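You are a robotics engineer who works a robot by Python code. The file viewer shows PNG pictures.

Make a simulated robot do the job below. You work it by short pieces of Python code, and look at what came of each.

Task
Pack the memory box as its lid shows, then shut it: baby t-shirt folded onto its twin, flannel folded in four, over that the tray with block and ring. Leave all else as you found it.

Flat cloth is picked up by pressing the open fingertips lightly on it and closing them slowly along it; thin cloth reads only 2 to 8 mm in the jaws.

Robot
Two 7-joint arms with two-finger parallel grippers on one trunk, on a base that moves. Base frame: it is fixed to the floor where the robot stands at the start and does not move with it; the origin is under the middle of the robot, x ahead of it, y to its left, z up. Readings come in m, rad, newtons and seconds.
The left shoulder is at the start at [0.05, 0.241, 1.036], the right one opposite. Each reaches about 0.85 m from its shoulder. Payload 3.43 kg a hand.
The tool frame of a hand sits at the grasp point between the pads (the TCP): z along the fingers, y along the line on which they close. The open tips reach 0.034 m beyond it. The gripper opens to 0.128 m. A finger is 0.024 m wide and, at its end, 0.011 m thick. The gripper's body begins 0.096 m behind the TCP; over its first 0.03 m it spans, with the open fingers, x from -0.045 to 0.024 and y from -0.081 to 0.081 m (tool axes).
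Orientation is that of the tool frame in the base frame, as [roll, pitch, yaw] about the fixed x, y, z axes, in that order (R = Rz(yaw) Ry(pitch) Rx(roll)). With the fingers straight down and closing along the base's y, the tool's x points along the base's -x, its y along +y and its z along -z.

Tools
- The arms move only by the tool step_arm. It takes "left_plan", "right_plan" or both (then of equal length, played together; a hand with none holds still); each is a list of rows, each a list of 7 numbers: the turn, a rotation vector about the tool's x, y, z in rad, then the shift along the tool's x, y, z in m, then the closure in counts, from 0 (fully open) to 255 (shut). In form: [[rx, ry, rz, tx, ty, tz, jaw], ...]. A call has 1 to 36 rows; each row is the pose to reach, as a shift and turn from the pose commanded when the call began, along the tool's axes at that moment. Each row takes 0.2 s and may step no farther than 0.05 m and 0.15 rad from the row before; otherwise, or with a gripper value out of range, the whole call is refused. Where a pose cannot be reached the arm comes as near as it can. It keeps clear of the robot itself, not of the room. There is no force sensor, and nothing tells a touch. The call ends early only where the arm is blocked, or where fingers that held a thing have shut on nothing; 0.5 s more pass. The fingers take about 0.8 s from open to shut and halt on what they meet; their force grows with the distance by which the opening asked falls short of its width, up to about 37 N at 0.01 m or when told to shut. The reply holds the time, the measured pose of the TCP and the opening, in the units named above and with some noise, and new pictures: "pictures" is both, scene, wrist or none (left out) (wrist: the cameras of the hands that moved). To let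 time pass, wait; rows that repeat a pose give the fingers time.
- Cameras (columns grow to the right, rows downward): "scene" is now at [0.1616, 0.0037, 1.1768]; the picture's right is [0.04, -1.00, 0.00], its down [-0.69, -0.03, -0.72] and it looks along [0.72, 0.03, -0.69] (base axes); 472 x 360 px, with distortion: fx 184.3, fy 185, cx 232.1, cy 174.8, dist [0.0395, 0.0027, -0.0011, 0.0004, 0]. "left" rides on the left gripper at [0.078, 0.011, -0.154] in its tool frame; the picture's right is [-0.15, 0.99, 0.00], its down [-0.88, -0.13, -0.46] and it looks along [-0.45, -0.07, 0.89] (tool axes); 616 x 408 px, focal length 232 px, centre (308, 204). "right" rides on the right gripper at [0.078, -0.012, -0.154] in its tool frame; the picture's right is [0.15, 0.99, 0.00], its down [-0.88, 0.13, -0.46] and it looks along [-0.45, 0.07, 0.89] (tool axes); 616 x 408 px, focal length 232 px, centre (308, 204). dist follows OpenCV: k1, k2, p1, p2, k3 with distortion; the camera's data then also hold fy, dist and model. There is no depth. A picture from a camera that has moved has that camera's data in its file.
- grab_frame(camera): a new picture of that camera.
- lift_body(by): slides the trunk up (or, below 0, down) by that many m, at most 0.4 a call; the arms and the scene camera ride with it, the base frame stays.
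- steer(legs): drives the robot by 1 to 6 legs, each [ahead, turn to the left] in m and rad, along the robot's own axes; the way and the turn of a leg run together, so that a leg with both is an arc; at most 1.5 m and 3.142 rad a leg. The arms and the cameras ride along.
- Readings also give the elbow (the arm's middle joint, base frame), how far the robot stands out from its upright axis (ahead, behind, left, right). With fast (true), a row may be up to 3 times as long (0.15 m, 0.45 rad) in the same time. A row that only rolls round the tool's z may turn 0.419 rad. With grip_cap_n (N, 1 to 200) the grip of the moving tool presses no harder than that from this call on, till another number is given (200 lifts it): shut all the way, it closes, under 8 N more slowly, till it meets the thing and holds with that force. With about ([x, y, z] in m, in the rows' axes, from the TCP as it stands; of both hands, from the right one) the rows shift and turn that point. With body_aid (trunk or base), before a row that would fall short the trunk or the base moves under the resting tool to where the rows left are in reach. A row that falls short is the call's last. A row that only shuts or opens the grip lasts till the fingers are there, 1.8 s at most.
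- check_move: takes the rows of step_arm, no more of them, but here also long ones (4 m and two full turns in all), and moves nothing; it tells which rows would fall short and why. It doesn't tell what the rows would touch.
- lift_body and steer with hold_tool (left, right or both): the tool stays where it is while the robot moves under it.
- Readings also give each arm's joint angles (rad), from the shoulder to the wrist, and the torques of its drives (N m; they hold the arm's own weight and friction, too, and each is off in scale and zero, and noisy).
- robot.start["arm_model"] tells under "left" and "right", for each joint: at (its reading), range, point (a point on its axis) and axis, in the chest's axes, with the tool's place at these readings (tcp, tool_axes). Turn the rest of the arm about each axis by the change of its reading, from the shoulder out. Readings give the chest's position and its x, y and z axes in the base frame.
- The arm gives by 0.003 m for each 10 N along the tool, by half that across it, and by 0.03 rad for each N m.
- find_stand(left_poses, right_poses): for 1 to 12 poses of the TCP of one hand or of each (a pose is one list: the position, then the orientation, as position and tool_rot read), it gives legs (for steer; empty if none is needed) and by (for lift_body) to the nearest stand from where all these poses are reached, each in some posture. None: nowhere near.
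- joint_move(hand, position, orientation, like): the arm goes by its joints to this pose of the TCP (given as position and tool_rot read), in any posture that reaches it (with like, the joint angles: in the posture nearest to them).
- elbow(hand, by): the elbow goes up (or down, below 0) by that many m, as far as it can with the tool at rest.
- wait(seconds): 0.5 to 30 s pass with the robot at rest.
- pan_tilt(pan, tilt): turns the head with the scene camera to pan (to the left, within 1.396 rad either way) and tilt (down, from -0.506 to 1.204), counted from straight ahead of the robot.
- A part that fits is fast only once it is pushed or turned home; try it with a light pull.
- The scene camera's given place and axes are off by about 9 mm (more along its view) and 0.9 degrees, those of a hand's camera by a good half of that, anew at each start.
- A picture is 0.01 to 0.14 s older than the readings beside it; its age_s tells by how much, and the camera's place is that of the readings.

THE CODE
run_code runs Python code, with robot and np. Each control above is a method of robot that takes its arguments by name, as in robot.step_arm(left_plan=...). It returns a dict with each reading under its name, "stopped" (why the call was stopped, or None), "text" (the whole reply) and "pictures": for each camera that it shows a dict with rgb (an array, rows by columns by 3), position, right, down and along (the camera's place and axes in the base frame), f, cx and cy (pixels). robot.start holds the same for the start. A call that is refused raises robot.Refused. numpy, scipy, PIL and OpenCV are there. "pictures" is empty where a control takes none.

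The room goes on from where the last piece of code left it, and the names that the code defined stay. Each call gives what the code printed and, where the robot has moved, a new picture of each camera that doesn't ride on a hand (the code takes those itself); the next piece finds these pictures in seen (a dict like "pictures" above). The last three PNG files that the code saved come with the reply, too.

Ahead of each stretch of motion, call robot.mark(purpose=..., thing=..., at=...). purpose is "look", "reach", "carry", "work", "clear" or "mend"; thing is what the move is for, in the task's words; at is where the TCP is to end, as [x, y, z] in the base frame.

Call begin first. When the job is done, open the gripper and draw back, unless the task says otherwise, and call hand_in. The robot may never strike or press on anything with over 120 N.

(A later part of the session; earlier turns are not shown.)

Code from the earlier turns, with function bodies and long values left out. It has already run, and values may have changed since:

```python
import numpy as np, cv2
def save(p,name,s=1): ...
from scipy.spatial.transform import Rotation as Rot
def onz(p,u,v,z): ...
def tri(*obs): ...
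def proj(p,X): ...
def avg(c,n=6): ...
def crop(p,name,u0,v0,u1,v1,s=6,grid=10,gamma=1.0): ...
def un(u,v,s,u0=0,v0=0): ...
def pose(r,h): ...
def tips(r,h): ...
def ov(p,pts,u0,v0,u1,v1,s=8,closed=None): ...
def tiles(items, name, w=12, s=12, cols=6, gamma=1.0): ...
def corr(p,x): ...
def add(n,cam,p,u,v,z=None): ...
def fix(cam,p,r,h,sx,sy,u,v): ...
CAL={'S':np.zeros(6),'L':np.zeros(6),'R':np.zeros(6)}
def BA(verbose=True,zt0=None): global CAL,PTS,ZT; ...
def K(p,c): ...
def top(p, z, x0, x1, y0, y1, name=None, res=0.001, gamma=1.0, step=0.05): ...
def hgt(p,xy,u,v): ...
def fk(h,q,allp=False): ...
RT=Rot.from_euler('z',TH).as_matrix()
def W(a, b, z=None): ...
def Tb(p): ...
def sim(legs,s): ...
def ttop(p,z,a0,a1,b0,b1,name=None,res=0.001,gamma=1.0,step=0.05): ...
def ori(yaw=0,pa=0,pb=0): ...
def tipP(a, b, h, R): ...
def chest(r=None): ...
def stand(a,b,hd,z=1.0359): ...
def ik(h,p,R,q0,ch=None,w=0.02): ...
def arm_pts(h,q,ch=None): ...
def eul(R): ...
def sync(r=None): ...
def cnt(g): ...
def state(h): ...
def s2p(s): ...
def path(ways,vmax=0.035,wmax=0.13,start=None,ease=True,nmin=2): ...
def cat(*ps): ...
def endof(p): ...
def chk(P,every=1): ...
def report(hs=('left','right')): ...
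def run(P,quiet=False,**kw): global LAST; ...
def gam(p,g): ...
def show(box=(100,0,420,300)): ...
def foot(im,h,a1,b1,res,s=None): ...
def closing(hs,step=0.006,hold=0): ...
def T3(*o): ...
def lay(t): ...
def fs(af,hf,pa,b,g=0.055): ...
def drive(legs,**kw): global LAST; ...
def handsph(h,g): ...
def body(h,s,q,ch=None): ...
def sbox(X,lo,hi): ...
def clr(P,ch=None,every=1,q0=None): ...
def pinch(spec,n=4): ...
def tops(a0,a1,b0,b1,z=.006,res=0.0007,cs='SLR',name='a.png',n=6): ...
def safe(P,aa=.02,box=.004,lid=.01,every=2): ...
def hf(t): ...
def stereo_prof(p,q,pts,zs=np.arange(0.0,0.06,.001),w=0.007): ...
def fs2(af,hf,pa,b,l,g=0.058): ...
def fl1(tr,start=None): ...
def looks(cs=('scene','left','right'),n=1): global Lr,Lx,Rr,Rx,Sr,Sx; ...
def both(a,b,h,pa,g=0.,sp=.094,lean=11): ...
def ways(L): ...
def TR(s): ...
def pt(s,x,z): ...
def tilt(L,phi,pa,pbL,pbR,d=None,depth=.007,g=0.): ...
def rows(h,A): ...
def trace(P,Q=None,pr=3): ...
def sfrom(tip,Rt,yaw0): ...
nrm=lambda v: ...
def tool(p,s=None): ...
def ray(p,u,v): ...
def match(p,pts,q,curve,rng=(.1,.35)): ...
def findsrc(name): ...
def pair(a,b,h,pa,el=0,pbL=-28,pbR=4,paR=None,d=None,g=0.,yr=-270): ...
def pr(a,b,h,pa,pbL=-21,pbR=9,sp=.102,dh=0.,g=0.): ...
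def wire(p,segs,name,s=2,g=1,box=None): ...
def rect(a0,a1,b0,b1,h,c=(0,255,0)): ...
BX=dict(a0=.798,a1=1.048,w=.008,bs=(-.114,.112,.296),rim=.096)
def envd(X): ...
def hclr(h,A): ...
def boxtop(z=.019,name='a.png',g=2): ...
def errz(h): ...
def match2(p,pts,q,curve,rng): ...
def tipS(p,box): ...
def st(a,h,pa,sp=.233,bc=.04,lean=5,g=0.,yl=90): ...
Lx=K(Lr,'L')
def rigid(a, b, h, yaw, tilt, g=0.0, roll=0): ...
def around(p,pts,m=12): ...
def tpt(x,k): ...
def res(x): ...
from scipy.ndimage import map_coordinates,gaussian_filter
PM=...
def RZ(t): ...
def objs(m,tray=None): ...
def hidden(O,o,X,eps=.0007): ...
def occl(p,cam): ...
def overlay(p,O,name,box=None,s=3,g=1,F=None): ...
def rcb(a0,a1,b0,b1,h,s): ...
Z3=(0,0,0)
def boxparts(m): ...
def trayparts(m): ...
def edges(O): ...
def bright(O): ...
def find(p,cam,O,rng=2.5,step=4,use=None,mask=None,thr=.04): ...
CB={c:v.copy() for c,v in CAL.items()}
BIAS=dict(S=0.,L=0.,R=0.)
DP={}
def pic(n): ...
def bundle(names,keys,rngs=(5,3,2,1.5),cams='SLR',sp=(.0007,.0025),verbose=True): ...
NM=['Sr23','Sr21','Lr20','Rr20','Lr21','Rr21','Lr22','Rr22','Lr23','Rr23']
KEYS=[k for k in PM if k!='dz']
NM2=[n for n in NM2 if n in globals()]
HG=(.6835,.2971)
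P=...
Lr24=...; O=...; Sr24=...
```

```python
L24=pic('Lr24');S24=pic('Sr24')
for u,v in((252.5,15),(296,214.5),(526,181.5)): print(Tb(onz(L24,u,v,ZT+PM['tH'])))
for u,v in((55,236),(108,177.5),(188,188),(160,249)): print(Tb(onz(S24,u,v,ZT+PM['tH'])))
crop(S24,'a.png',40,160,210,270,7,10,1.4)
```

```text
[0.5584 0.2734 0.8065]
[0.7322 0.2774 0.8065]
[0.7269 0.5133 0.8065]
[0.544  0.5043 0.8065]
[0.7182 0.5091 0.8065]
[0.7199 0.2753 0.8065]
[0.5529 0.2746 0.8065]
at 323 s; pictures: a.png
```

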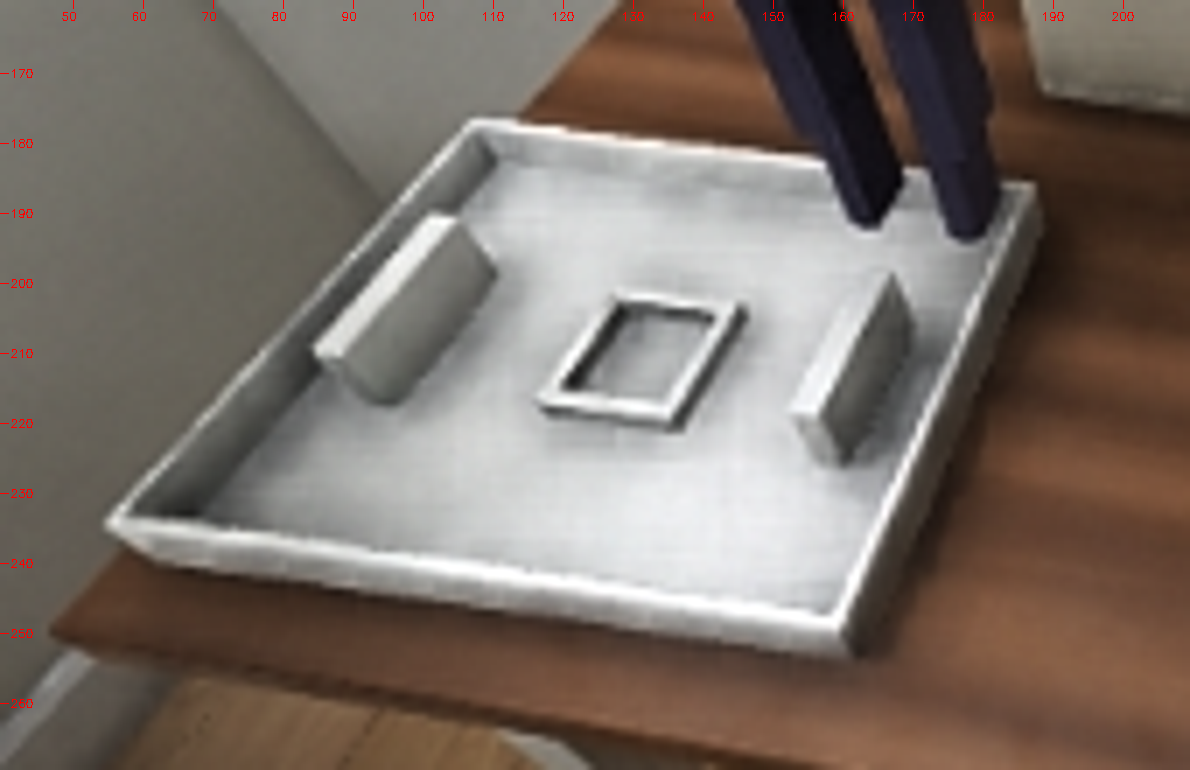

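```python
XT0=dict(PM)
Sr25=avg('scene',4);Lr25=avg('left',4);Rr25=avg('right',2)
print(np.abs(Sr25['rgb'][170:260,50:190].astype(float)-Sr24['rgb'][170:260,50:190]).mean(),np.abs(Lr25['rgb'][:220,250:580].astype(float)-Lr24['rgb'][:220,250:580]).mean())
PM.update(ta=.6425,tb=.393,ty=.02)
for ns in(['Lr25'],['Sr25'],['Lr25','Sr25','Lr24']):
    bundle(ns,['ta','tb','ty'],rngs=(7,5,3,2,1.5),cams='');print()
O=objs(PM);overlay(pic('Lr25'),O,'a.png',(220,0,616,300),s=3,g=2);overlay(pic('Sr25'),O,'b.png',(40,95,360,265),4)
```

```text
0.7865608465608466 1.2724793388429751
{'Lr25': (439, 0.23)}
{'ta': (0.6413, 0.8), 'tb': (0.3927, 0.8), 'ty': (0.0272, 2.5)}
{'S': array([-0.0046,  0.0065, -0.0171, -0.0246,  0.0012,  0.0055]), 'L': array([ 0.0014,  0.0029,  0.0003, -0.0012, -0.0036, -0.0061]), 'R': array([-0.0027, -0.002 , -0.0095,  0.0088,  0.0039, -0.0031])} {'S': np.float64(0.051529663046643415), 'L': np.float64(0.26052545726928134), 'R': np.float64(-0.013402917624339946)}
Lr25 [-0.1 -0.4 -0.1  1.1  0.2  1.9]; 
{'Sr25': (378, 0.12)}
{'ta': (0.6361, 0.8), 'tb': (0.3945, 0.7), 'ty': (0.0237, 4.2)}
{'S': array([-0.0046,  0.0065, -0.0171, -0.0246,  0.0012,  0.0055]), 'L': array([ 0.0014,  0.0029,  0.0003, -0.0012, -0.0036, -0.0061]), 'R': array([-0.0027, -0.002 , -0.0095,  0.0088,  0.0039, -0.0031])} {'S': np.float64(0.051529663046643415), 'L': np.float64(0.26052545726928134), 'R': np.float64(-0.013402917624339946)}
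Sr25 [-0.  -0.  -0.  -0.4 -0.1 -0.2]; 
{'Lr25': (435, 0.24), 'Sr25': (373, 0.28), 'Lr24': (453, 0.24)}
{'ta': (0.6401, 0.5), 'tb': (0.3936, 0.5), 'ty': (0.0298, 1.6)}
{'S': array([-0.0046,  0.0065, -0.0171, -0.0246,  0.0012,  0.0055]), 'L': array([ 0.0014,  0.0029,  0.0003, -0.0012, -0.0036, -0.0061]), 'R': array([-0.0027, -0.002 , -0.0095,  0.0088,  0.0039, -0.0031])} {'S': np.float64(0.051529663046643415), 'L': np.float64(0.26052545726928134), 'R': np.float64(-0.013402917624339946)}
Lr25 [ 0.7 -1.  -0.4  2.4  1.6 -0.8]; Sr25 [ 0.2 -0.4  1.7  2.   1.5  1.2]; Lr24 [ 0.6 -1.1 -0.5  2.5  1.5 -0.6];
at 323 s; pictures: a.png, b.png
```

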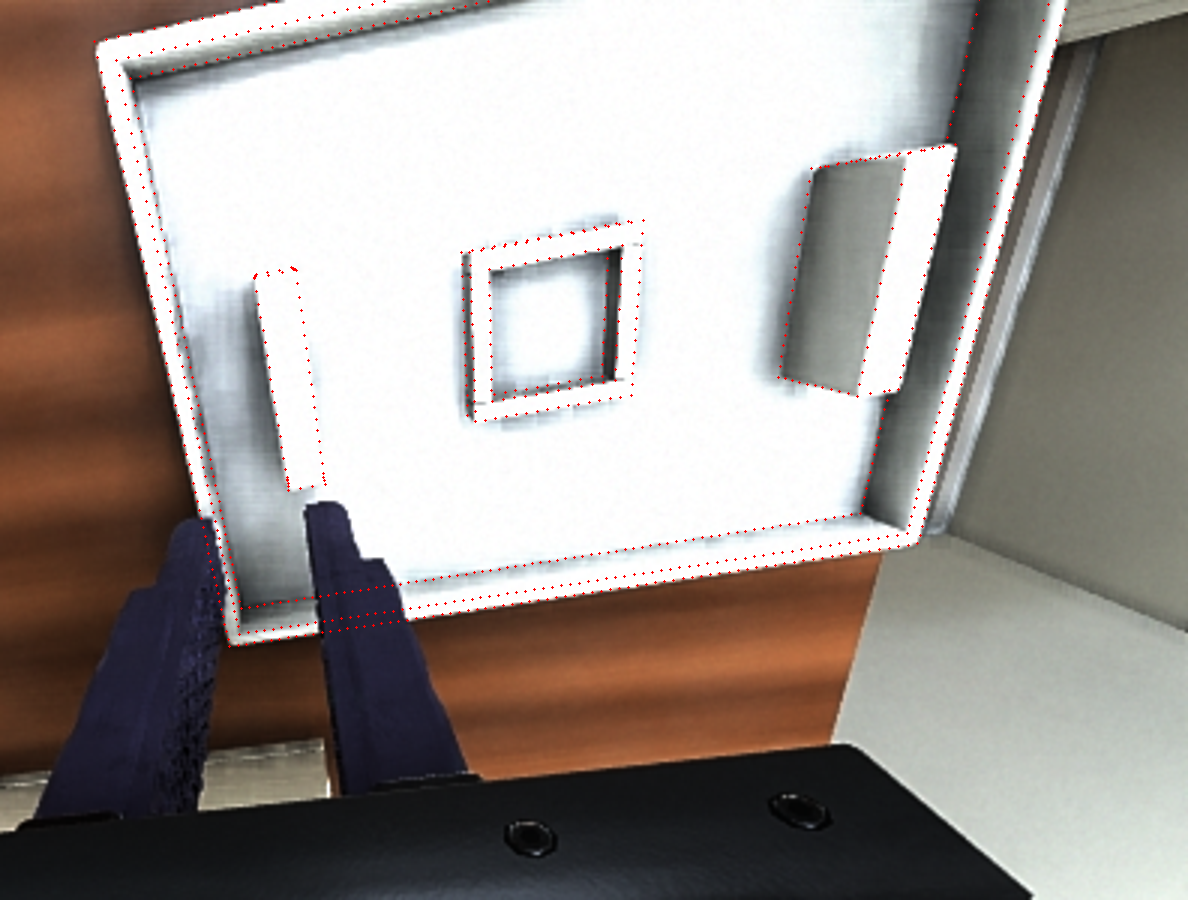

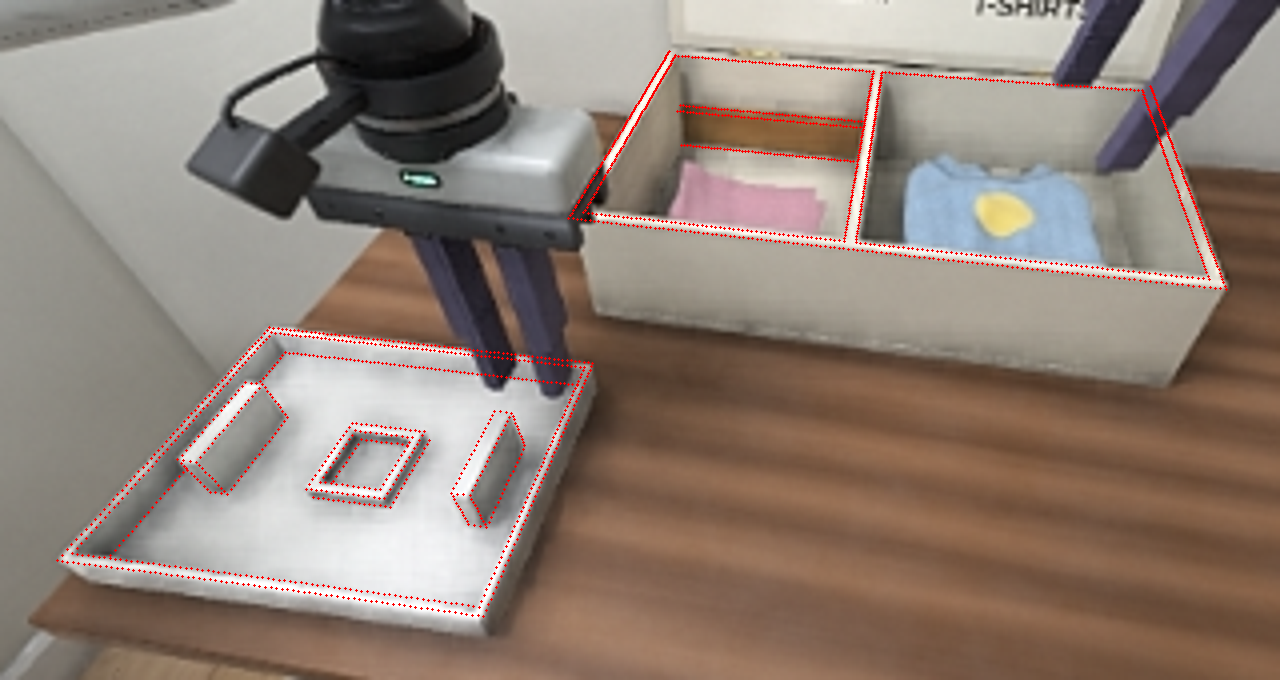

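```python
GRP={n:2 for n in('Sr24','Lr24','Rr24','Sr25','Lr25','Rr25')}
PM.update(ta2=PM['ta'],tb2=PM['tb'],ty2=PM['ty'],ta=XT0['ta'],tb=XT0['tb'],ty=XT0['ty'])
def objs(m,g=1):
    o=[(RT@RZ(m['by']),W(m['ba'],m['bb'],ZT+m['dz']),*boxparts(m))]
    s='' if g==1 else str(g)
    R=RT@RZ(m['ty'+s])@Rot.from_rotvec([m.get('tp'+s,0),m.get('tq'+s,0),0]).as_matrix()
    o.append((R,W(m['ta'+s],m['tb'+s],ZT+m['dz']+m.get('tz'+s,0)),*trayparts(m)))
    return o
def bundle(names,keys,rngs=(5,3,2,1.5),cams='SLR',sp=(.0007,.0025),verbose=True):
    gs=sorted({GRP.get(n,1) for n in names})
    for rng in rngs:
        FF={n:find(pic(n),n[0],objs(PM,GRP.get(n,1)),rng) for n in names};FF={n:f for n,f in FF.items() if f is not None and len(f)>15};ns=list(FF)
        for it in range(3):
            def rs(n,E,dp=None):
                f=FF[n];I=f[:,0].astype(int);X=E[I,0]+f[:,1:2]*(E[I,1]-E[I,0])
                p=corr(corr(globals()[n],CB[n[0]]),DP.get(n,np.zeros(6)) if dp is None else dp)
                return ((proj(p,X)-f[:,2:4])*f[:,4:6]).sum(1)-f[:,7]*BIAS[n[0]]
            EE={g:edges(objs(PM,g)) for g in gs};EEs={g:[edges(objs({**PM,k:PM[k]+1e-5},g)) for k in keys] for g in gs}
            nk=len(keys);N=nk+7*len(cams)+6*len(ns);Hs=np.zeros((N,N));gv=np.zeros(N);st_={}
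            for j,n in enumerate(ns):
                E=EE[GRP.get(n,1)];Es=EEs[GRP.get(n,1)];r=rs(n,E);J=np.zeros((len(r),N))
                for k in range(nk): J[:,k]=(rs(n,Es[k])-r)/1e-5
                for k in range(6):
                    e=np.eye(6)[k]*1e-5;J[:,nk+7*len(cams)+6*j+k]=(rs(n,E,dp=DP.get(n,np.zeros(6))+e)-r)/1e-5
                    if n[0] in cams: J[:,nk+7*cams.index(n[0])+k]=J[:,nk+7*len(cams)+6*j+k]
                if n[0] in cams: J[:,nk+7*cams.index(n[0])+6]=-FF[n][:,7]
                c=max(.3,rng/5);w=1/(1+(r/c)**2)*np.minimum(1,FF[n][:,6]/.12);Hs+=J.T@(J*w[:,None]);gv+=J.T@(w*r);st_[n]=(len(r),round(float(np.median(np.abs(r))),2))
            pri=np.r_[[.02]*nk,np.concatenate([np.r_[[.009 if c=='S' else .005]*3,[.016 if c=='S' else .009]*3,.3] for c in cams] or [[]]),np.tile(np.r_[[sp[0]]*3,[sp[1]]*3],len(ns))]
            x0=np.r_[np.zeros(nk),np.concatenate([np.r_[CB[c],BIAS[c]] for c in cams] or [[]]),np.concatenate([DP.get(n,np.zeros(6)) for n in ns])]
            Hs+=np.diag(1/pri**2);d=-np.linalg.solve(Hs,gv+x0/pri**2);x=x0+d
            for k in range(nk): PM[keys[k]]+=d[k]
            for i,c in enumerate(cams): CB[c]=x[nk+7*i:nk+7*i+6];BIAS[c]=x[nk+7*i+6]
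            for j,n in enumerate(ns): DP[n]=x[nk+7*len(cams)+6*j:][:6]
    sd=np.sqrt(np.diag(np.linalg.inv(Hs)))
    if verbose:
        print({n:st_[n] for n in ns[-8:]});print({k:(round(float(PM[k]),4),round(float(sd[i]*1e3),1)) for i,k in enumerate(keys)})
        if cams: print(CB,BIAS)
        for n in ns[-8:]: print(n,(DP[n]*1e3).round(1),end='; ')
        print()
    return FF
NM3=NM2+['Lr25','Sr25','Rr25']
FF=bundle(NM3,KEYS+['ta2','tb2','ty2'],rngs=(3,2,1.5,1.5))
for c in CB: CAL[c]=CB[c].copy()
print('handle',np.array([PM['ta2'],PM['tb2'],0])+RZ(PM['ty2'])@[0,-PM['hb'],0],np.degrees(PM['ty2']))
```

```text
{'Lr17': (180, 0.17), 'Rr17': (386, 0.13), 'Lr16': (81, 0.19), 'Lr8': (158, 0.11), 'Rr8': (312, 0.12), 'Lr25': (436, 0.23), 'Sr25': (373, 0.19), 'Rr25': (332, 0.08)}
{'ba': (0.9244, 0.3), 'bb': (0.097, 0.3), 'by': (0.0008, 1.0), 'bA': (0.255, 0.3), 'bB': (0.4191, 0.4), 'bw': (0.0079, 0.1), 'bd': (0.0179, 0.1), 'dw': (0.0078, 0.1), 'rim': (0.0984, 0.4), 'bf': (0.0131, 0.5), 'lw': (0.0109, 0.1), 'lh': (0.0493, 0.5), 'ta': (0.6838, 0.4), 'tb': (0.3786, 0.4), 'ty': (0.0004, 1.3), 'tW': (0.1752, 0.3), 'tL': (0.235, 0.4), 'tH': (0.0282, 0.5), 'tw': (0.0045, 0.1), 'tf': (0.0078, 0.5), 'hb': (0.0818, 0.2), 'hw': (0.0589, 0.3), 'ht': (0.0112, 0.2), 'hh': (0.0421, 0.5), 'ns': (0.0494, 0.2), 'nw': (0.0055, 0.2), 'nh': (0.0174, 0.5), 'ta2': (0.6395, 0.7), 'tb2': (0.3939, 0.7), 'ty2': (0.0303, 2.4)}
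{'S': array([-0.0044,  0.0064, -0.0159, -0.0241,  0.0013,  0.0061]), 'L': array([ 0.0015,  0.0026,  0.0004, -0.0015, -0.0036, -0.0061]), 'R': array([-0.0027, -0.0021, -0.0094,  0.0088,  0.0037, -0.0029])} {'S': np.float64(0.03954850022280475), 'L': np.float64(0.24676880333768336), 'R': np.float64(-0.023547134057006872)}
Lr17 [ 0.4  0.1  0.1 -0.8  1.5  0.4]; Rr17 [ 1.1 -0.1  0.5 -0.7  1.4 -0.5]; Lr16 [ 0.3  0.   0.1 -0.9  1.5 -0.2]; Lr8 [-0.8 -0.1  0.1  0.8 -2.1  0.3]; Rr8 [ 1.8 -0.1  0.4 -0.8  0.4 -1. ]; Lr25 [ 0.8 -1.2 -0.8  3.   1.6 -1.6]; Sr25 [ 0.1 -0.2  1.   1.   0.6  0.8]; Rr25 [-0.2 -0.2 -0.2 -0.5  0.2 -0.5]; 
handle [0.642  0.3121 0.    ] 1.7357915302758837
at 323 s; pictures: none, as the robot has not moved
```

```python
HG=(.6428,.3115,.0105,1.6,0,0)
P=path({'left':[(.655,.3085,.055,1,0,0,.026),(.6435,.3115,.043,1.6,0,0,.026),HG+(.025,)]},vmax=.018)
if safe(P):
    robot.mark(purpose='reach',thing='tray',at=[float(x) for x in s2p(HG)[0]])
    run(P)
    looks(n=1);crop(Lx,'a.png',220,80,420,260,5,10,2.5);crop(Sx,'b.png',120,170,210,260,8,10,1.2)
```

```text
min arm-arm 0.257@0 box 0.066@0 lid 0.170@0 wall 0.195@0 ikerr 0.0001@0
every row is in reach
t 325.2 rows 7 wall 1.1 chest z 1.0364 []
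left tip [0.6432 0.3115 0.0105] err [ 0.0005 -0.0001  0.    ] rot 0.005 gap 0.0251 q [1.613, 0.915, -1.541, 2.1, 1.625, -1.616, 1.127] tq [10.03, 0.4, 5.76, -0.35] elb [0.4911 0.5687 1.046 ]
at 325 s; pictures: scene, a.png, b.png
```

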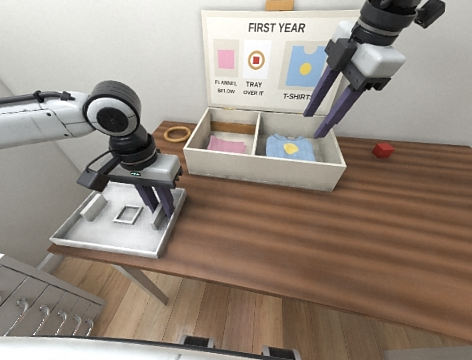

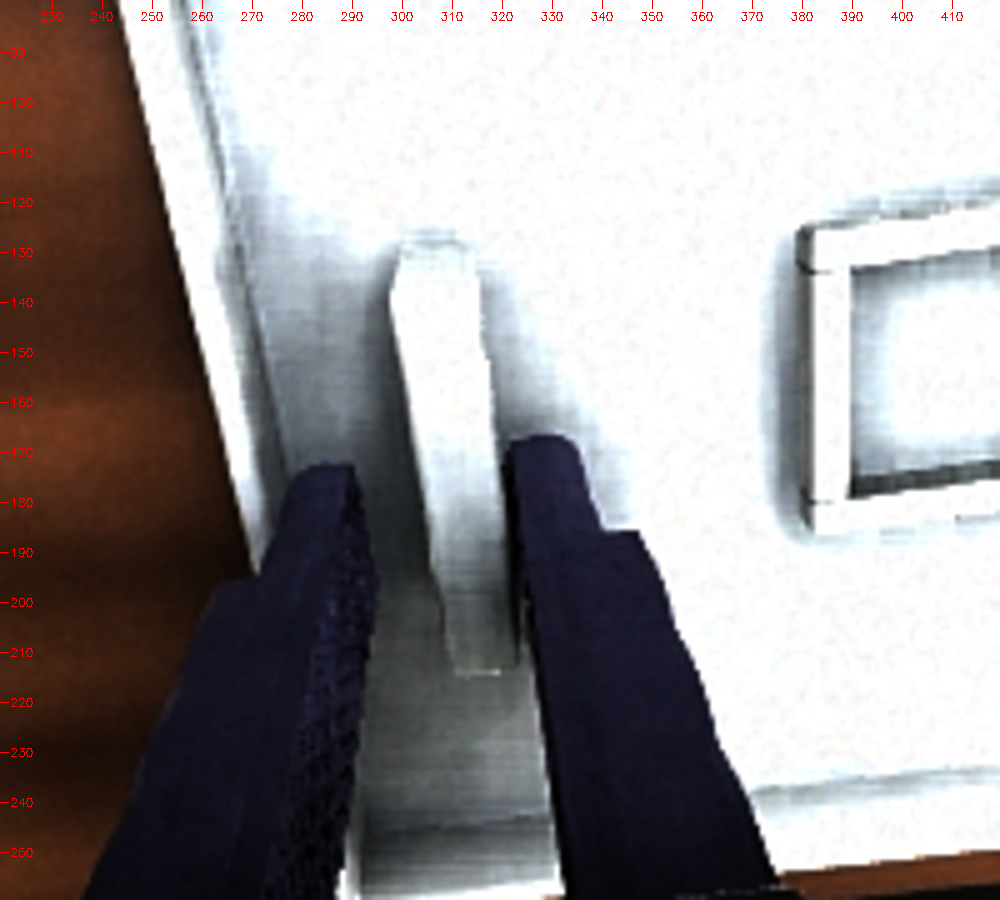

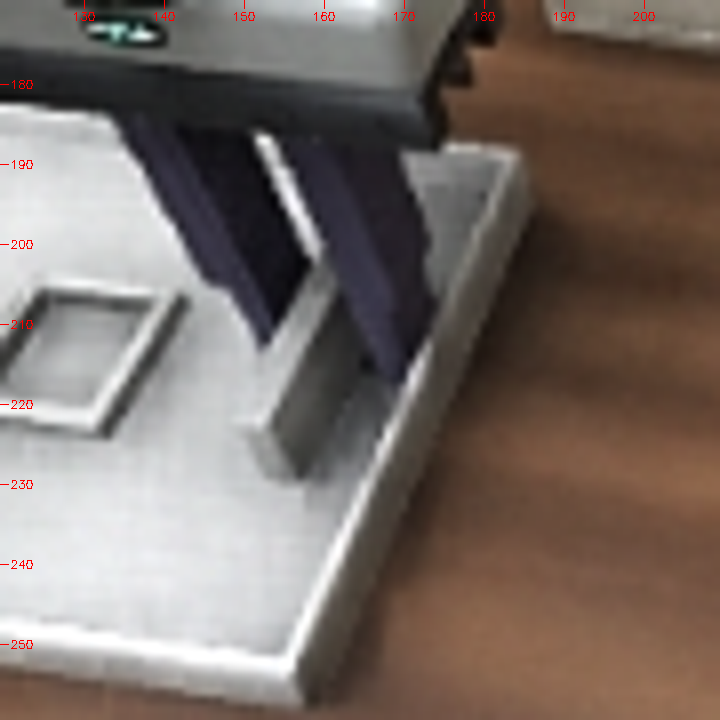

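```python
Sr26=avg('scene',3);Lr26=avg('left',3)
for n in('Sr26','Lr26'): GRP[n]=3
PM.update(ta3=PM['ta2']-.007,tb3=PM['tb2']+.003,ty3=PM['ty2'])
for ns in(['Sr26'],['Lr26']):
    bundle(ns,['ta3','tb3','ty3'],rngs=(7,5,3,2,1.5),cams='')
    print('handle',np.array([PM['ta3'],PM['tb3'],0])+RZ(PM['ty3'])@[0,-PM['hb'],0],np.degrees(PM['ty3']))
O=objs(PM,3);overlay(pic('Lr26'),O,'a.png',(220,0,616,300),s=3,g=2)
```

```text
{'Sr26': (341, 0.13)}
{'ta3': (0.6271, 0.8), 'tb3': (0.3975, 0.8), 'ty3': (0.025, 4.4)}
Sr26 [-0.   0.  -0.2 -0.5 -0.1 -0.1]; 
handle [0.6291 0.3157 0.    ] 1.4317396428208058
{'Lr26': (529, 0.4)}
{'ta3': (0.6279, 0.8), 'tb3': (0.3983, 0.8), 'ty3': (0.0333, 2.7)}
Lr26 [-0.   0.4 -0.8 -1.1 -1.6 -0.8]; 
handle [0.6306 0.3165 0.    ] 1.9051163793695527
at 325 s; pictures: a.png
```

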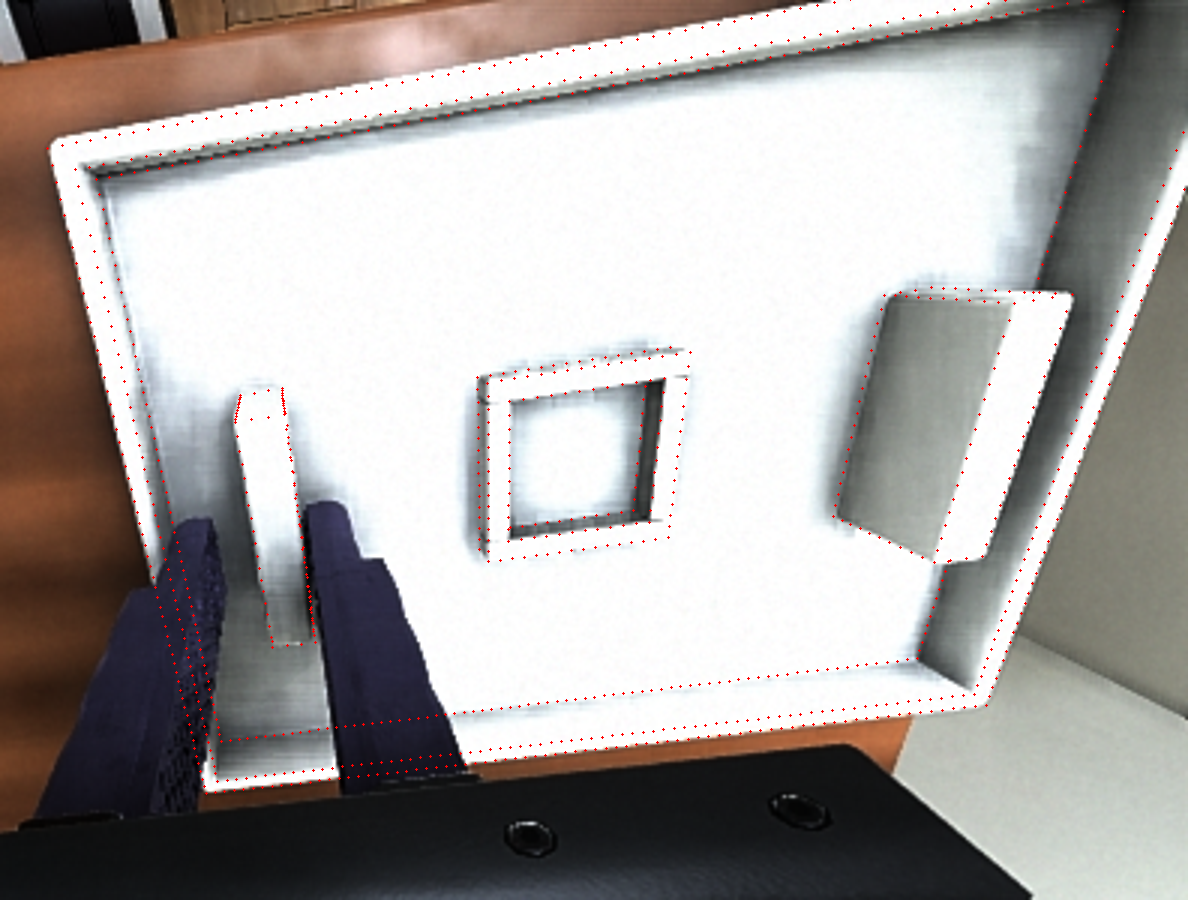

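```python
HG=(.6303,.3162,.0105,1.7,0,0)
P={'left':np.array([(.639,.314,.0105,1.65,0,0,.025),(.633,.3157,.0105,1.7,0,0,.024),HG+(.02,),HG+(0.,)])}
run(P)
Sr27=avg('scene',3);Lr27=avg('left',3)
for n in('Sr27','Lr27'): GRP[n]=4
PM.update(ta4=PM['ta3'],tb4=PM['tb3'],ty4=PM['ty3'])
bundle(['Sr27','Lr27'],['ta4','tb4','ty4'],rngs=(5,3,2,1.5),cams='')
print('handle',np.array([PM['ta4'],PM['tb4'],0])+RZ(PM['ty4'])@[0,-PM['hb'],0],np.degrees(PM['ty4']))
```

```text
t 326.6 rows 4 wall 1.0 chest z 1.0365 []
left tip [0.63   0.3162 0.0106] err [-0.0003 -0.      0.0001] rot 0.004 gap 0.0115 q [1.609, 0.955, -1.536, 2.152, 1.627, -1.616, 1.141] tq [9.88, 0.24, 5.89, -0.7] elb [0.4803 0.5756 1.045 ]
{'Sr27': (351, 0.15), 'Lr27': (525, 0.29)}
{'ta4': (0.627, 0.5), 'tb4': (0.3979, 0.5), 'ty4': (0.0274, 2.3)}
Sr27 [-0.1 -0.  -0.3 -0.6 -0.3  0.3]; Lr27 [-0.3  0.2  0.   0.6 -0.4  0.5]; 
handle [0.6293 0.3161 0.    ] 1.571315440898335
at 327 s; pictures: scene
```

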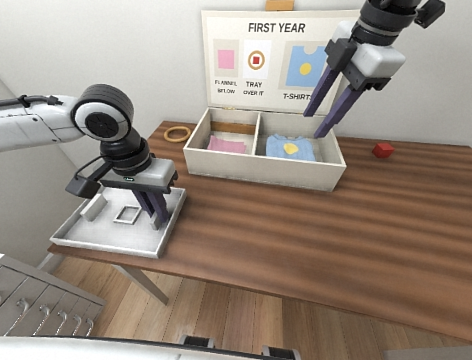

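```python
P=path({'left':[(.6305,.316,.05,1.7,0,0),(.637,.311,.10,-2,0,0),(.652,.30,.138,-12,0,0)]},vmax=.025)
if safe(P):
    robot.mark(purpose='carry',thing='tray',at=[float(x) for x in s2p((.8426,.209,.056,-90,0,0))[0]])
    run(P)
    Sr28=avg('scene',3);Lr28=avg('left',3)
    for n in('Sr28','Lr28'): GRP[n]=5
    def guess(g,ref,sref):
        s=state('left');R0=TR(np.array(sref,float));R1=TR(s);D=R1@R0.T
        c=s[:3]+D@(np.array([PM['ta%d'%ref],PM['tb%d'%ref],PM.get('tz%d'%ref,0)])-np.array(sref[:3]))
        Rr_=D@RZ(PM['ty%d'%ref])@Rot.from_rotvec([PM.get('tp%d'%ref,0),PM.get('tq%d'%ref,0),0]).as_matrix()
        yw=np.arctan2(Rr_[1,0]-Rr_[0,1],Rr_[0,0]+Rr_[1,1]);v=Rot.from_matrix(RZ(-yw)@Rr_).as_rotvec()
        PM.update({'ta%d'%g:c[0],'tb%d'%g:c[1],'tz%d'%g:c[2],'ty%d'%g:yw,'tp%d'%g:v[0],'tq%d'%g:v[1]});print('guess',c,yw,v)
    guess(5,4,HG);s5=state('left')
    bundle(['Sr28','Lr28'],['ta5','tb5','tz5','ty5','tp5','tq5'],rngs=(9,6,4,3,2,1.5),cams='')
    O=objs(PM,5);overlay(pic('Lr28'),O,'a.png',(220,0,616,300),s=3,g=2);overlay(pic('Sr28'),O,'b.png',(20,80,300,240),4)
```

```text
min arm-arm 0.264@6 box 0.066@0 lid 0.170@0 wall 0.195@0 ikerr 0.0002@0
every row is in reach
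t 328.6 rows 7 wall 1.9 chest z 1.0368 []
left tip [0.6515 0.2998 0.1383] err [-0.0005 -0.0002  0.0003] rot 0.004 gap 0.0115 q [1.869, 0.817, -1.431, 1.944, 1.901, -1.822, 0.895] tq [10.58, -1.34, 6.24, -1.71] elb [0.5033 0.5489 1.106 ]
guess [0.6682 0.3802 0.1275] -0.21168547949212088 [ 0.  0. -0.]
{'Sr28': (357, 0.14), 'Lr28': (443, 0.42)}
{'ta5': (0.6678, 0.6), 'tb5': (0.3803, 0.6), 'tz5': (0.1265, 0.6), 'ty5': (-0.1989, 2.3), 'tp5': (0.0025, 2.6), 'tq5': (-0.0019, 3.3)}
Sr28 [ 0.  -0.  -0.1 -0.4 -0.3 -0.3]; Lr28 [-0.1 -0.2  0.1  0.3 -1.   0.7];
at 329 s; pictures: scene, a.png, b.png
```

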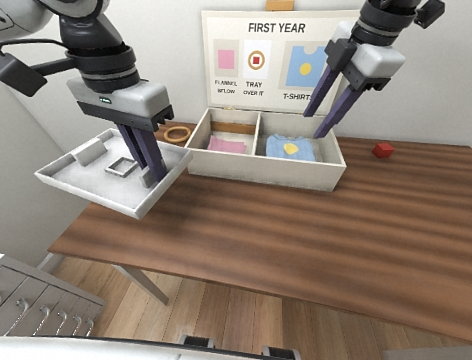

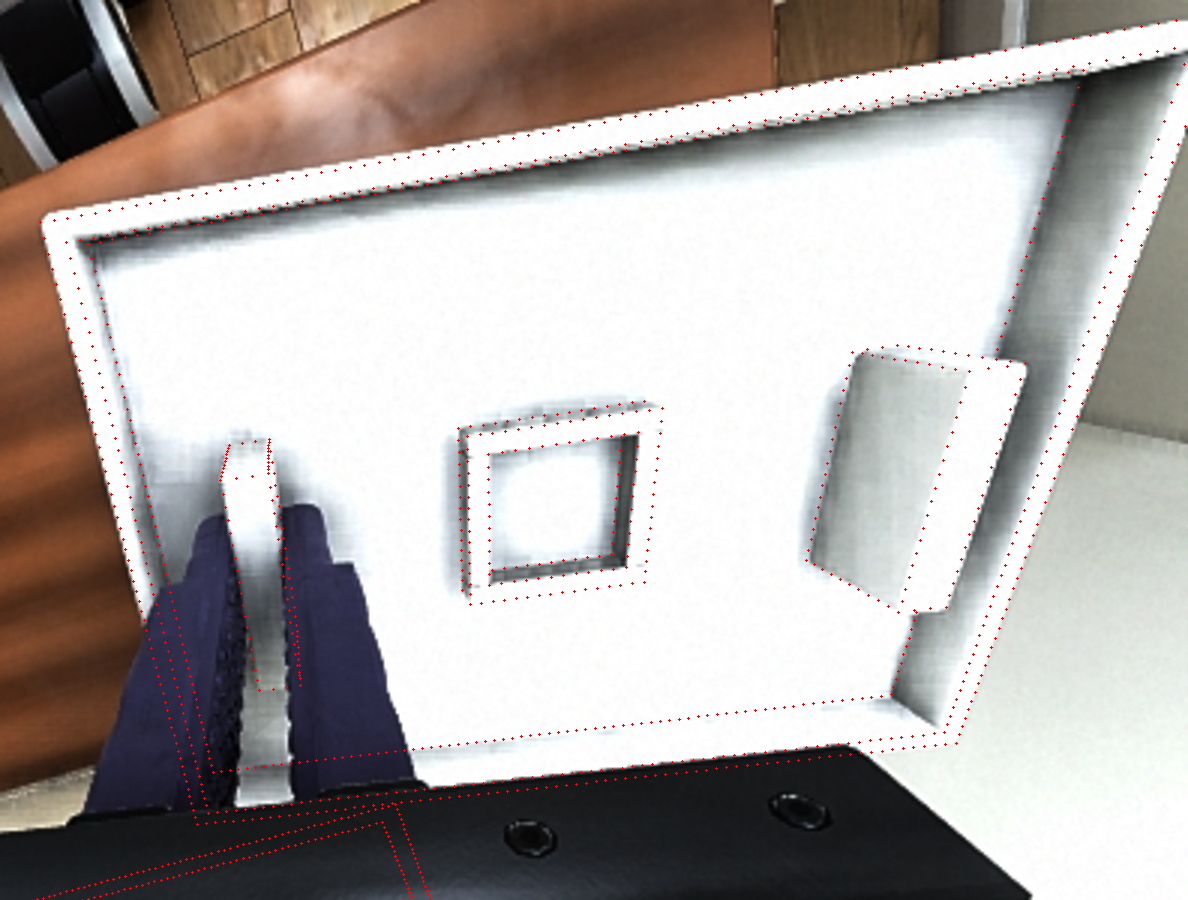

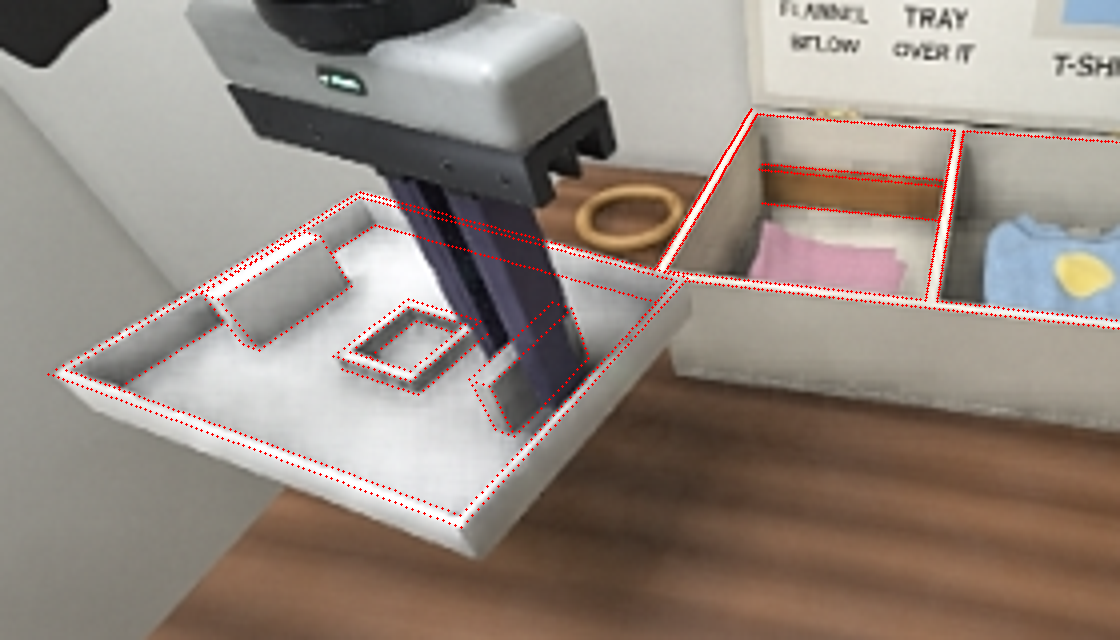

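```python
NM3=NM2+['Rr25','Sr26','Lr26','Sr27','Lr27','Sr28','Lr28'];GRP['Rr25']=1
K3=KEYS+['ta3','tb3','ty3','ta4','tb4','ty4','ta5','tb5','tz5','ty5','tp5','tq5']
FF=bundle(NM3,K3,rngs=(3,2,1.5,1.5))
for c in CB: CAL[c]=CB[c].copy()
P=path({'left':[(.70,.265,.145,-45,0,0),(.775,.222,.14,-80,0,0),(.835,.2095,.128,-90,0,0),(.8425,.209,.116,-90.2,0,0)]},vmax=.025,wmax=.11)
trace(P)
if safe(P):
    run(P)
    Sr29=avg('scene',4);Lr29=avg('left',4);Rr29=avg('right',3)
    for n in('Sr29','Lr29','Rr29'): GRP[n]=6
    guess(6,5,s5);s6=state('left')
    bundle(['Sr29','Lr29','Rr29'],['ta6','tb6','tz6','ty6','tp6','tq6'],rngs=(4,3,2,1.5),cams='')
    O=objs(PM,6);overlay(pic('Lr29'),O,'a.png',(220,0,616,300),s=3,g=2);overlay(pic('Sr29'),O,'b.png',(160,80,290,180),8);overlay(pic('Rr29'),O,'c.png',(120,130,360,300),5)
```

```text
{'Rr8': (311, 0.11), 'Rr25': (330, 0.13), 'Sr26': (341, 0.17), 'Lr26': (581, 0.2), 'Sr27': (350, 0.17), 'Lr27': (590, 0.24), 'Sr28': (355, 0.14), 'Lr28': (522, 0.24)}
{'ba': (0.9244, 0.3), 'bb': (0.097, 0.3), 'by': (0.0006, 1.0), 'bA': (0.2555, 0.3), 'bB': (0.4198, 0.4), 'bw': (0.0083, 0.1), 'bd': (0.0179, 0.1), 'dw': (0.008, 0.1), 'rim': (0.0984, 0.4), 'bf': (0.0136, 0.5), 'lw': (0.0109, 0.1), 'lh': (0.0493, 0.5), 'ta': (0.6836, 0.4), 'tb': (0.3791, 0.4), 'ty': (0.0005, 1.3), 'tW': (0.1759, 0.2), 'tL': (0.236, 0.3), 'tH': (0.028, 0.5), 'tw': (0.0058, 0.1), 'tf': (0.0084, 0.5), 'hb': (0.0821, 0.1), 'hw': (0.0588, 0.2), 'ht': (0.0115, 0.1), 'hh': (0.042, 0.5), 'ns': (0.0499, 0.2), 'nw': (0.006, 0.1), 'nh': (0.0173, 0.5), 'ta3': (0.6271, 0.7), 'tb3': (0.3985, 0.6), 'ty3': (0.0279, 2.5), 'ta4': (0.6269, 0.6), 'tb4': (0.3984, 0.6), 'ty4': (0.0279, 2.5), 'ta5': (0.6675, 0.7), 'tb5': (0.3804, 0.7), 'tz5': (0.1273, 0.6), 'ty5': (-0.2044, 2.5), 'tp5': (-0.0015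, 2.7), 'tq5': (-0.0038, 3.1)}
{'S': array([-0.0056,  0.0057, -0.0171, -0.026 ,  0.0028,  0.006 ]), 'L': array([ 0.0012,  0.003 ,  0.0003, -0.0005, -0.0031, -0.0055]), 'R': array([-0.0026, -0.0022, -0.0096,  0.0086,  0.0035, -0.0028])} {'S': np.float64(-0.0708789688652266), 'L': np.float64(0.07423995274957461), 'R': np.float64(-0.1315615740964594)}
Rr8 [ 1.6 -0.1  0.3 -0.8  0.4 -0.9]; Rr25 [-0.2 -0.2 -0.1 -0.6  0.4 -0.6]; Sr26 [-0.  -0.   0.1  0.1  0.   0.5]; Lr26 [-0.1  0.  -0.4  1.3  0.3  0.4]; Sr27 [ 0.  -0.   0.  -0.  -0.   0.3]; Lr27 [-0.1 -0.  -0.1  1.9  0.3  0.5]; Sr28 [-0.  -0.   0.1  0.  -0.   0. ]; Lr28 [-0.1 -0.3  0.   0.9 -0.   0.4]; 
0 {'left': ([1.87, 0.8, -1.43, 1.93, 1.9, -1.82, 0.85], np.float64(0.0001))}
3 {'left': ([1.85, 0.71, -1.41, 1.83, 1.87, -1.84, 0.54], np.float64(0.0))}
6 {'left': ([1.82, 0.6, -1.4, 1.69, 1.82, -1.85, 0.19], np.float64(0.0))}
9 {'left': ([1.8, 0.48, -1.4, 1.52, 1.77, -1.85, -0.18], np.float64(0.0))}
12 {'left': ([1.79, 0.31, -1.42, 1.21, 1.69, -1.84, -0.64], np.float64(0.0001))}
15 {'left': ([1.76, 0.18, -1.46, 0.94, 1.63, -1.8, -0.88], np.float64(0.0002))}
min arm-arm 0.157@15 box 0.034@15 lid 0.147@15 wall 0.174@15 ikerr 0.0002@15
every row is in reach
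t 332.2 rows 16 wall 3.3 chest z 1.0367 []
left tip [0.8419 0.2087 0.1155] err [-0.0005 -0.0005 -0.0005] rot 0.006 gap 0.0115 q [1.77, 0.176, -1.485, 0.935, 1.656, -1.789, -0.883] tq [16.44, 1.06, 5.19, -0.05] elb [0.605  0.3788 1.099 ]
guess [0.9244 0.2102 0.1053] -1.5692554387989757 [-0.0015 -0.0038  0.    ]
{'Sr29': (250, 0.21), 'Lr29': (613, 0.21), 'Rr29': (427, 0.26)}
{'ta6': (0.9241, 0.2), 'tb6': (0.2098, 0.1), 'tz6': (0.1043, 0.3), 'ty6': (-1.5777, 1.4), 'tp6': (-0.0042, 2.3), 'tq6': (0.0026, 2.6)}
Sr29 [-0.  -0.   0.1 -0.3  0.2 -0.4]; Lr29 [-0.7 -0.3 -0.2  0.9 -1.4  0.4]; Rr29 [-0.  -0.5 -0.1  0.2  0.2  0.7];
at 332 s; pictures: scene, a.png, b.png, c.png
```

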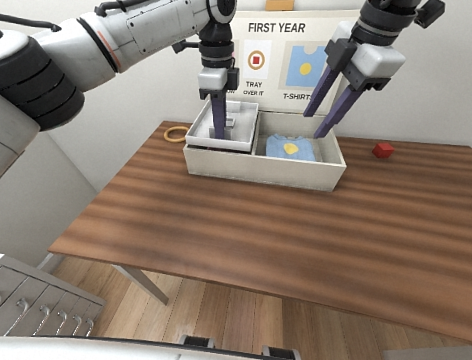

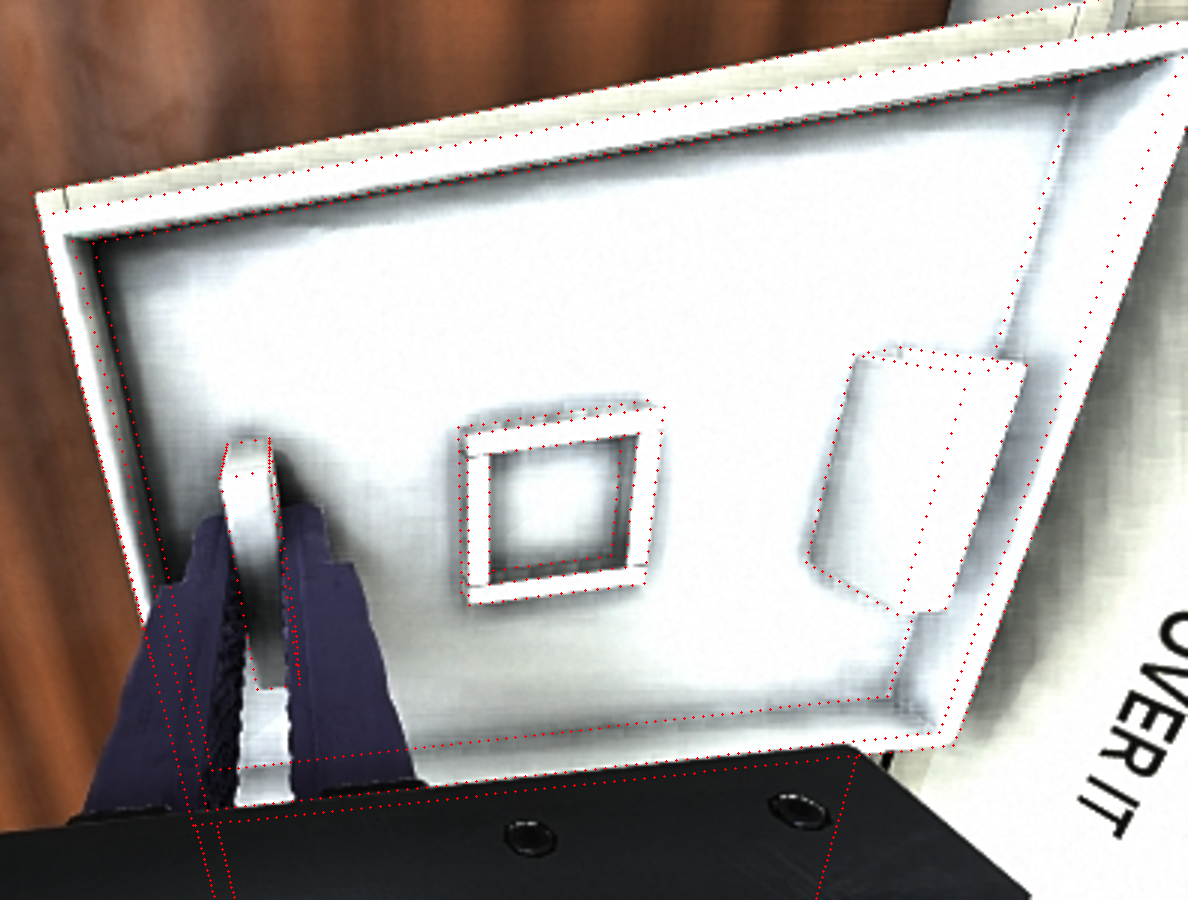

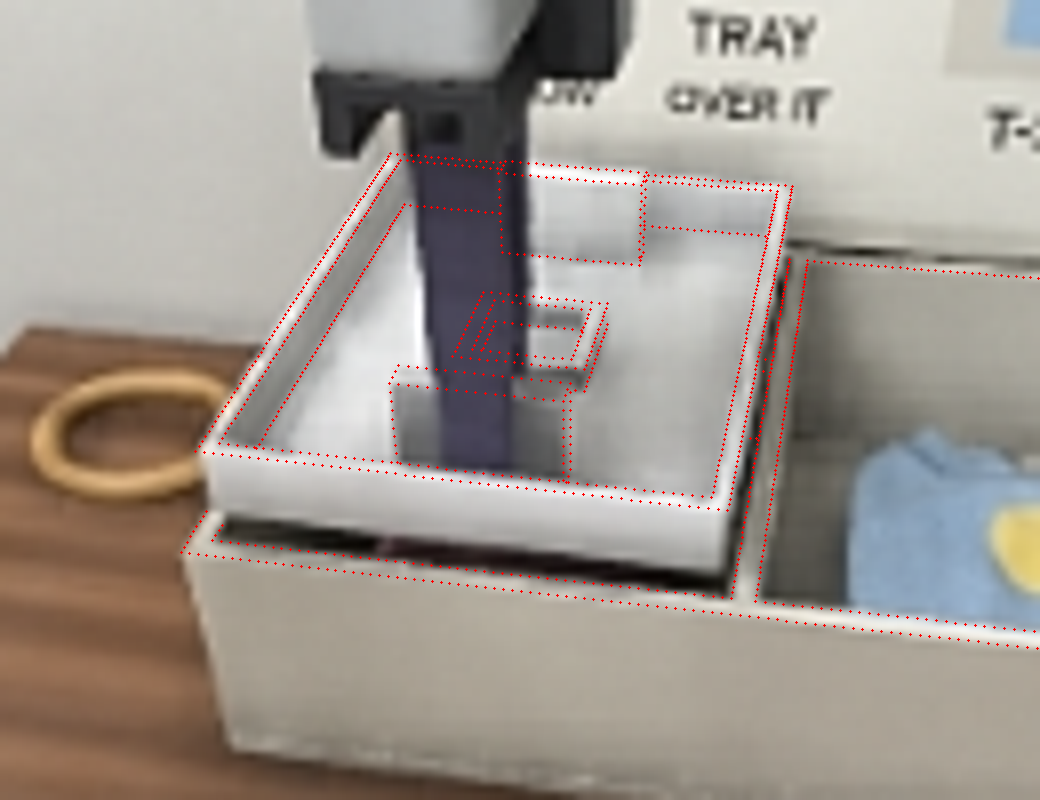

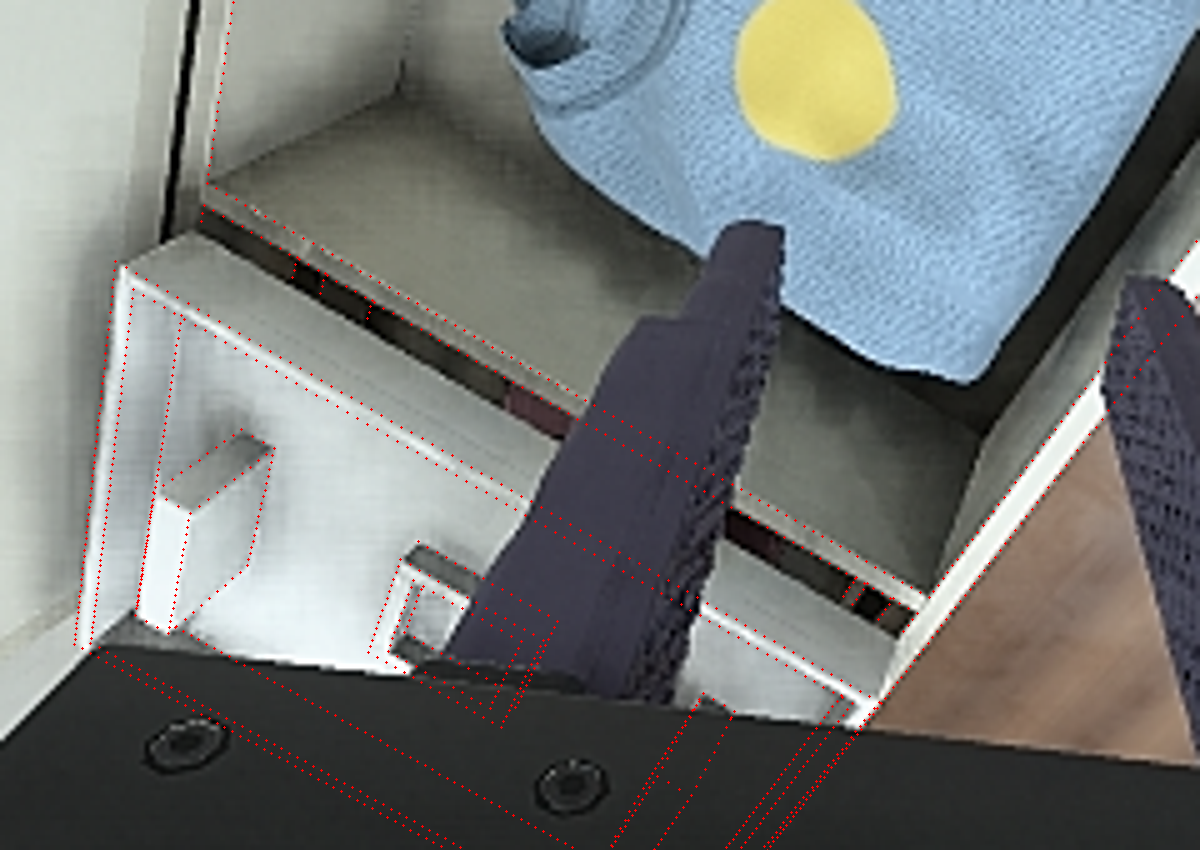

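```python
TG=np.array([.8427,.2074,.116,-89.8,0,0,0])
P={'left':np.array([TG+[0,0,d,0,0,0,0] for d in(-.002,-.006,-.011,-.016,-.02)])}
run(P)
Sr30=avg('scene',4);Lr30=avg('left',4);Rr30=avg('right',3)
for n in('Sr30','Lr30','Rr30'): GRP[n]=7
guess(7,6,s6);s7=state('left')
bundle(['Sr30','Lr30','Rr30'],['ta7','tb7','tz7','ty7','tp7','tq7'],rngs=(3,2,1.5),cams='')
crop(pic('Sr30'),'b.png',170,85,280,170,10,0);crop(pic('Rr30'),'c.png',120,130,360,300,5,0);crop(pic('Lr30'),'a.png',220,0,616,300,3,0,2.5)
```

```text
t 333.5 rows 5 wall 1.1 chest z 1.0366 []
left tip [0.8426 0.2078 0.0958] err [-0.0002  0.0005 -0.0002] rot 0.004 gap 0.0115 q [1.733, 0.197, -1.487, 0.979, 1.639, -1.752, -0.855] tq [16.27, 0.79, 5.78, 0.18] elb [0.6053 0.3858 1.088 ]
guess [0.9243 0.2088 0.0843] -1.5707009404182506 [-0.0042  0.0026  0.    ]
{'Sr30': (274, 0.2), 'Lr30': (655, 0.22), 'Rr30': (448, 0.25)}
{'ta7': (0.9242, 0.2), 'tb7': (0.2092, 0.1), 'tz7': (0.0858, 0.3), 'ty7': (-1.5671, 1.3), 'tp7': (0.0015, 2.3), 'tq7': (-0.005, 2.5)}
Sr30 [-0.  -0.1  0.3 -0.1  0.3  0.2]; Lr30 [-1.1  0.3 -0.7 -0.  -1.5 -0.5]; Rr30 [ 0.  -0.4 -0.3  0.1  0.5  0. ];
at 334 s; pictures: scene, b.png, c.png, a.png
```

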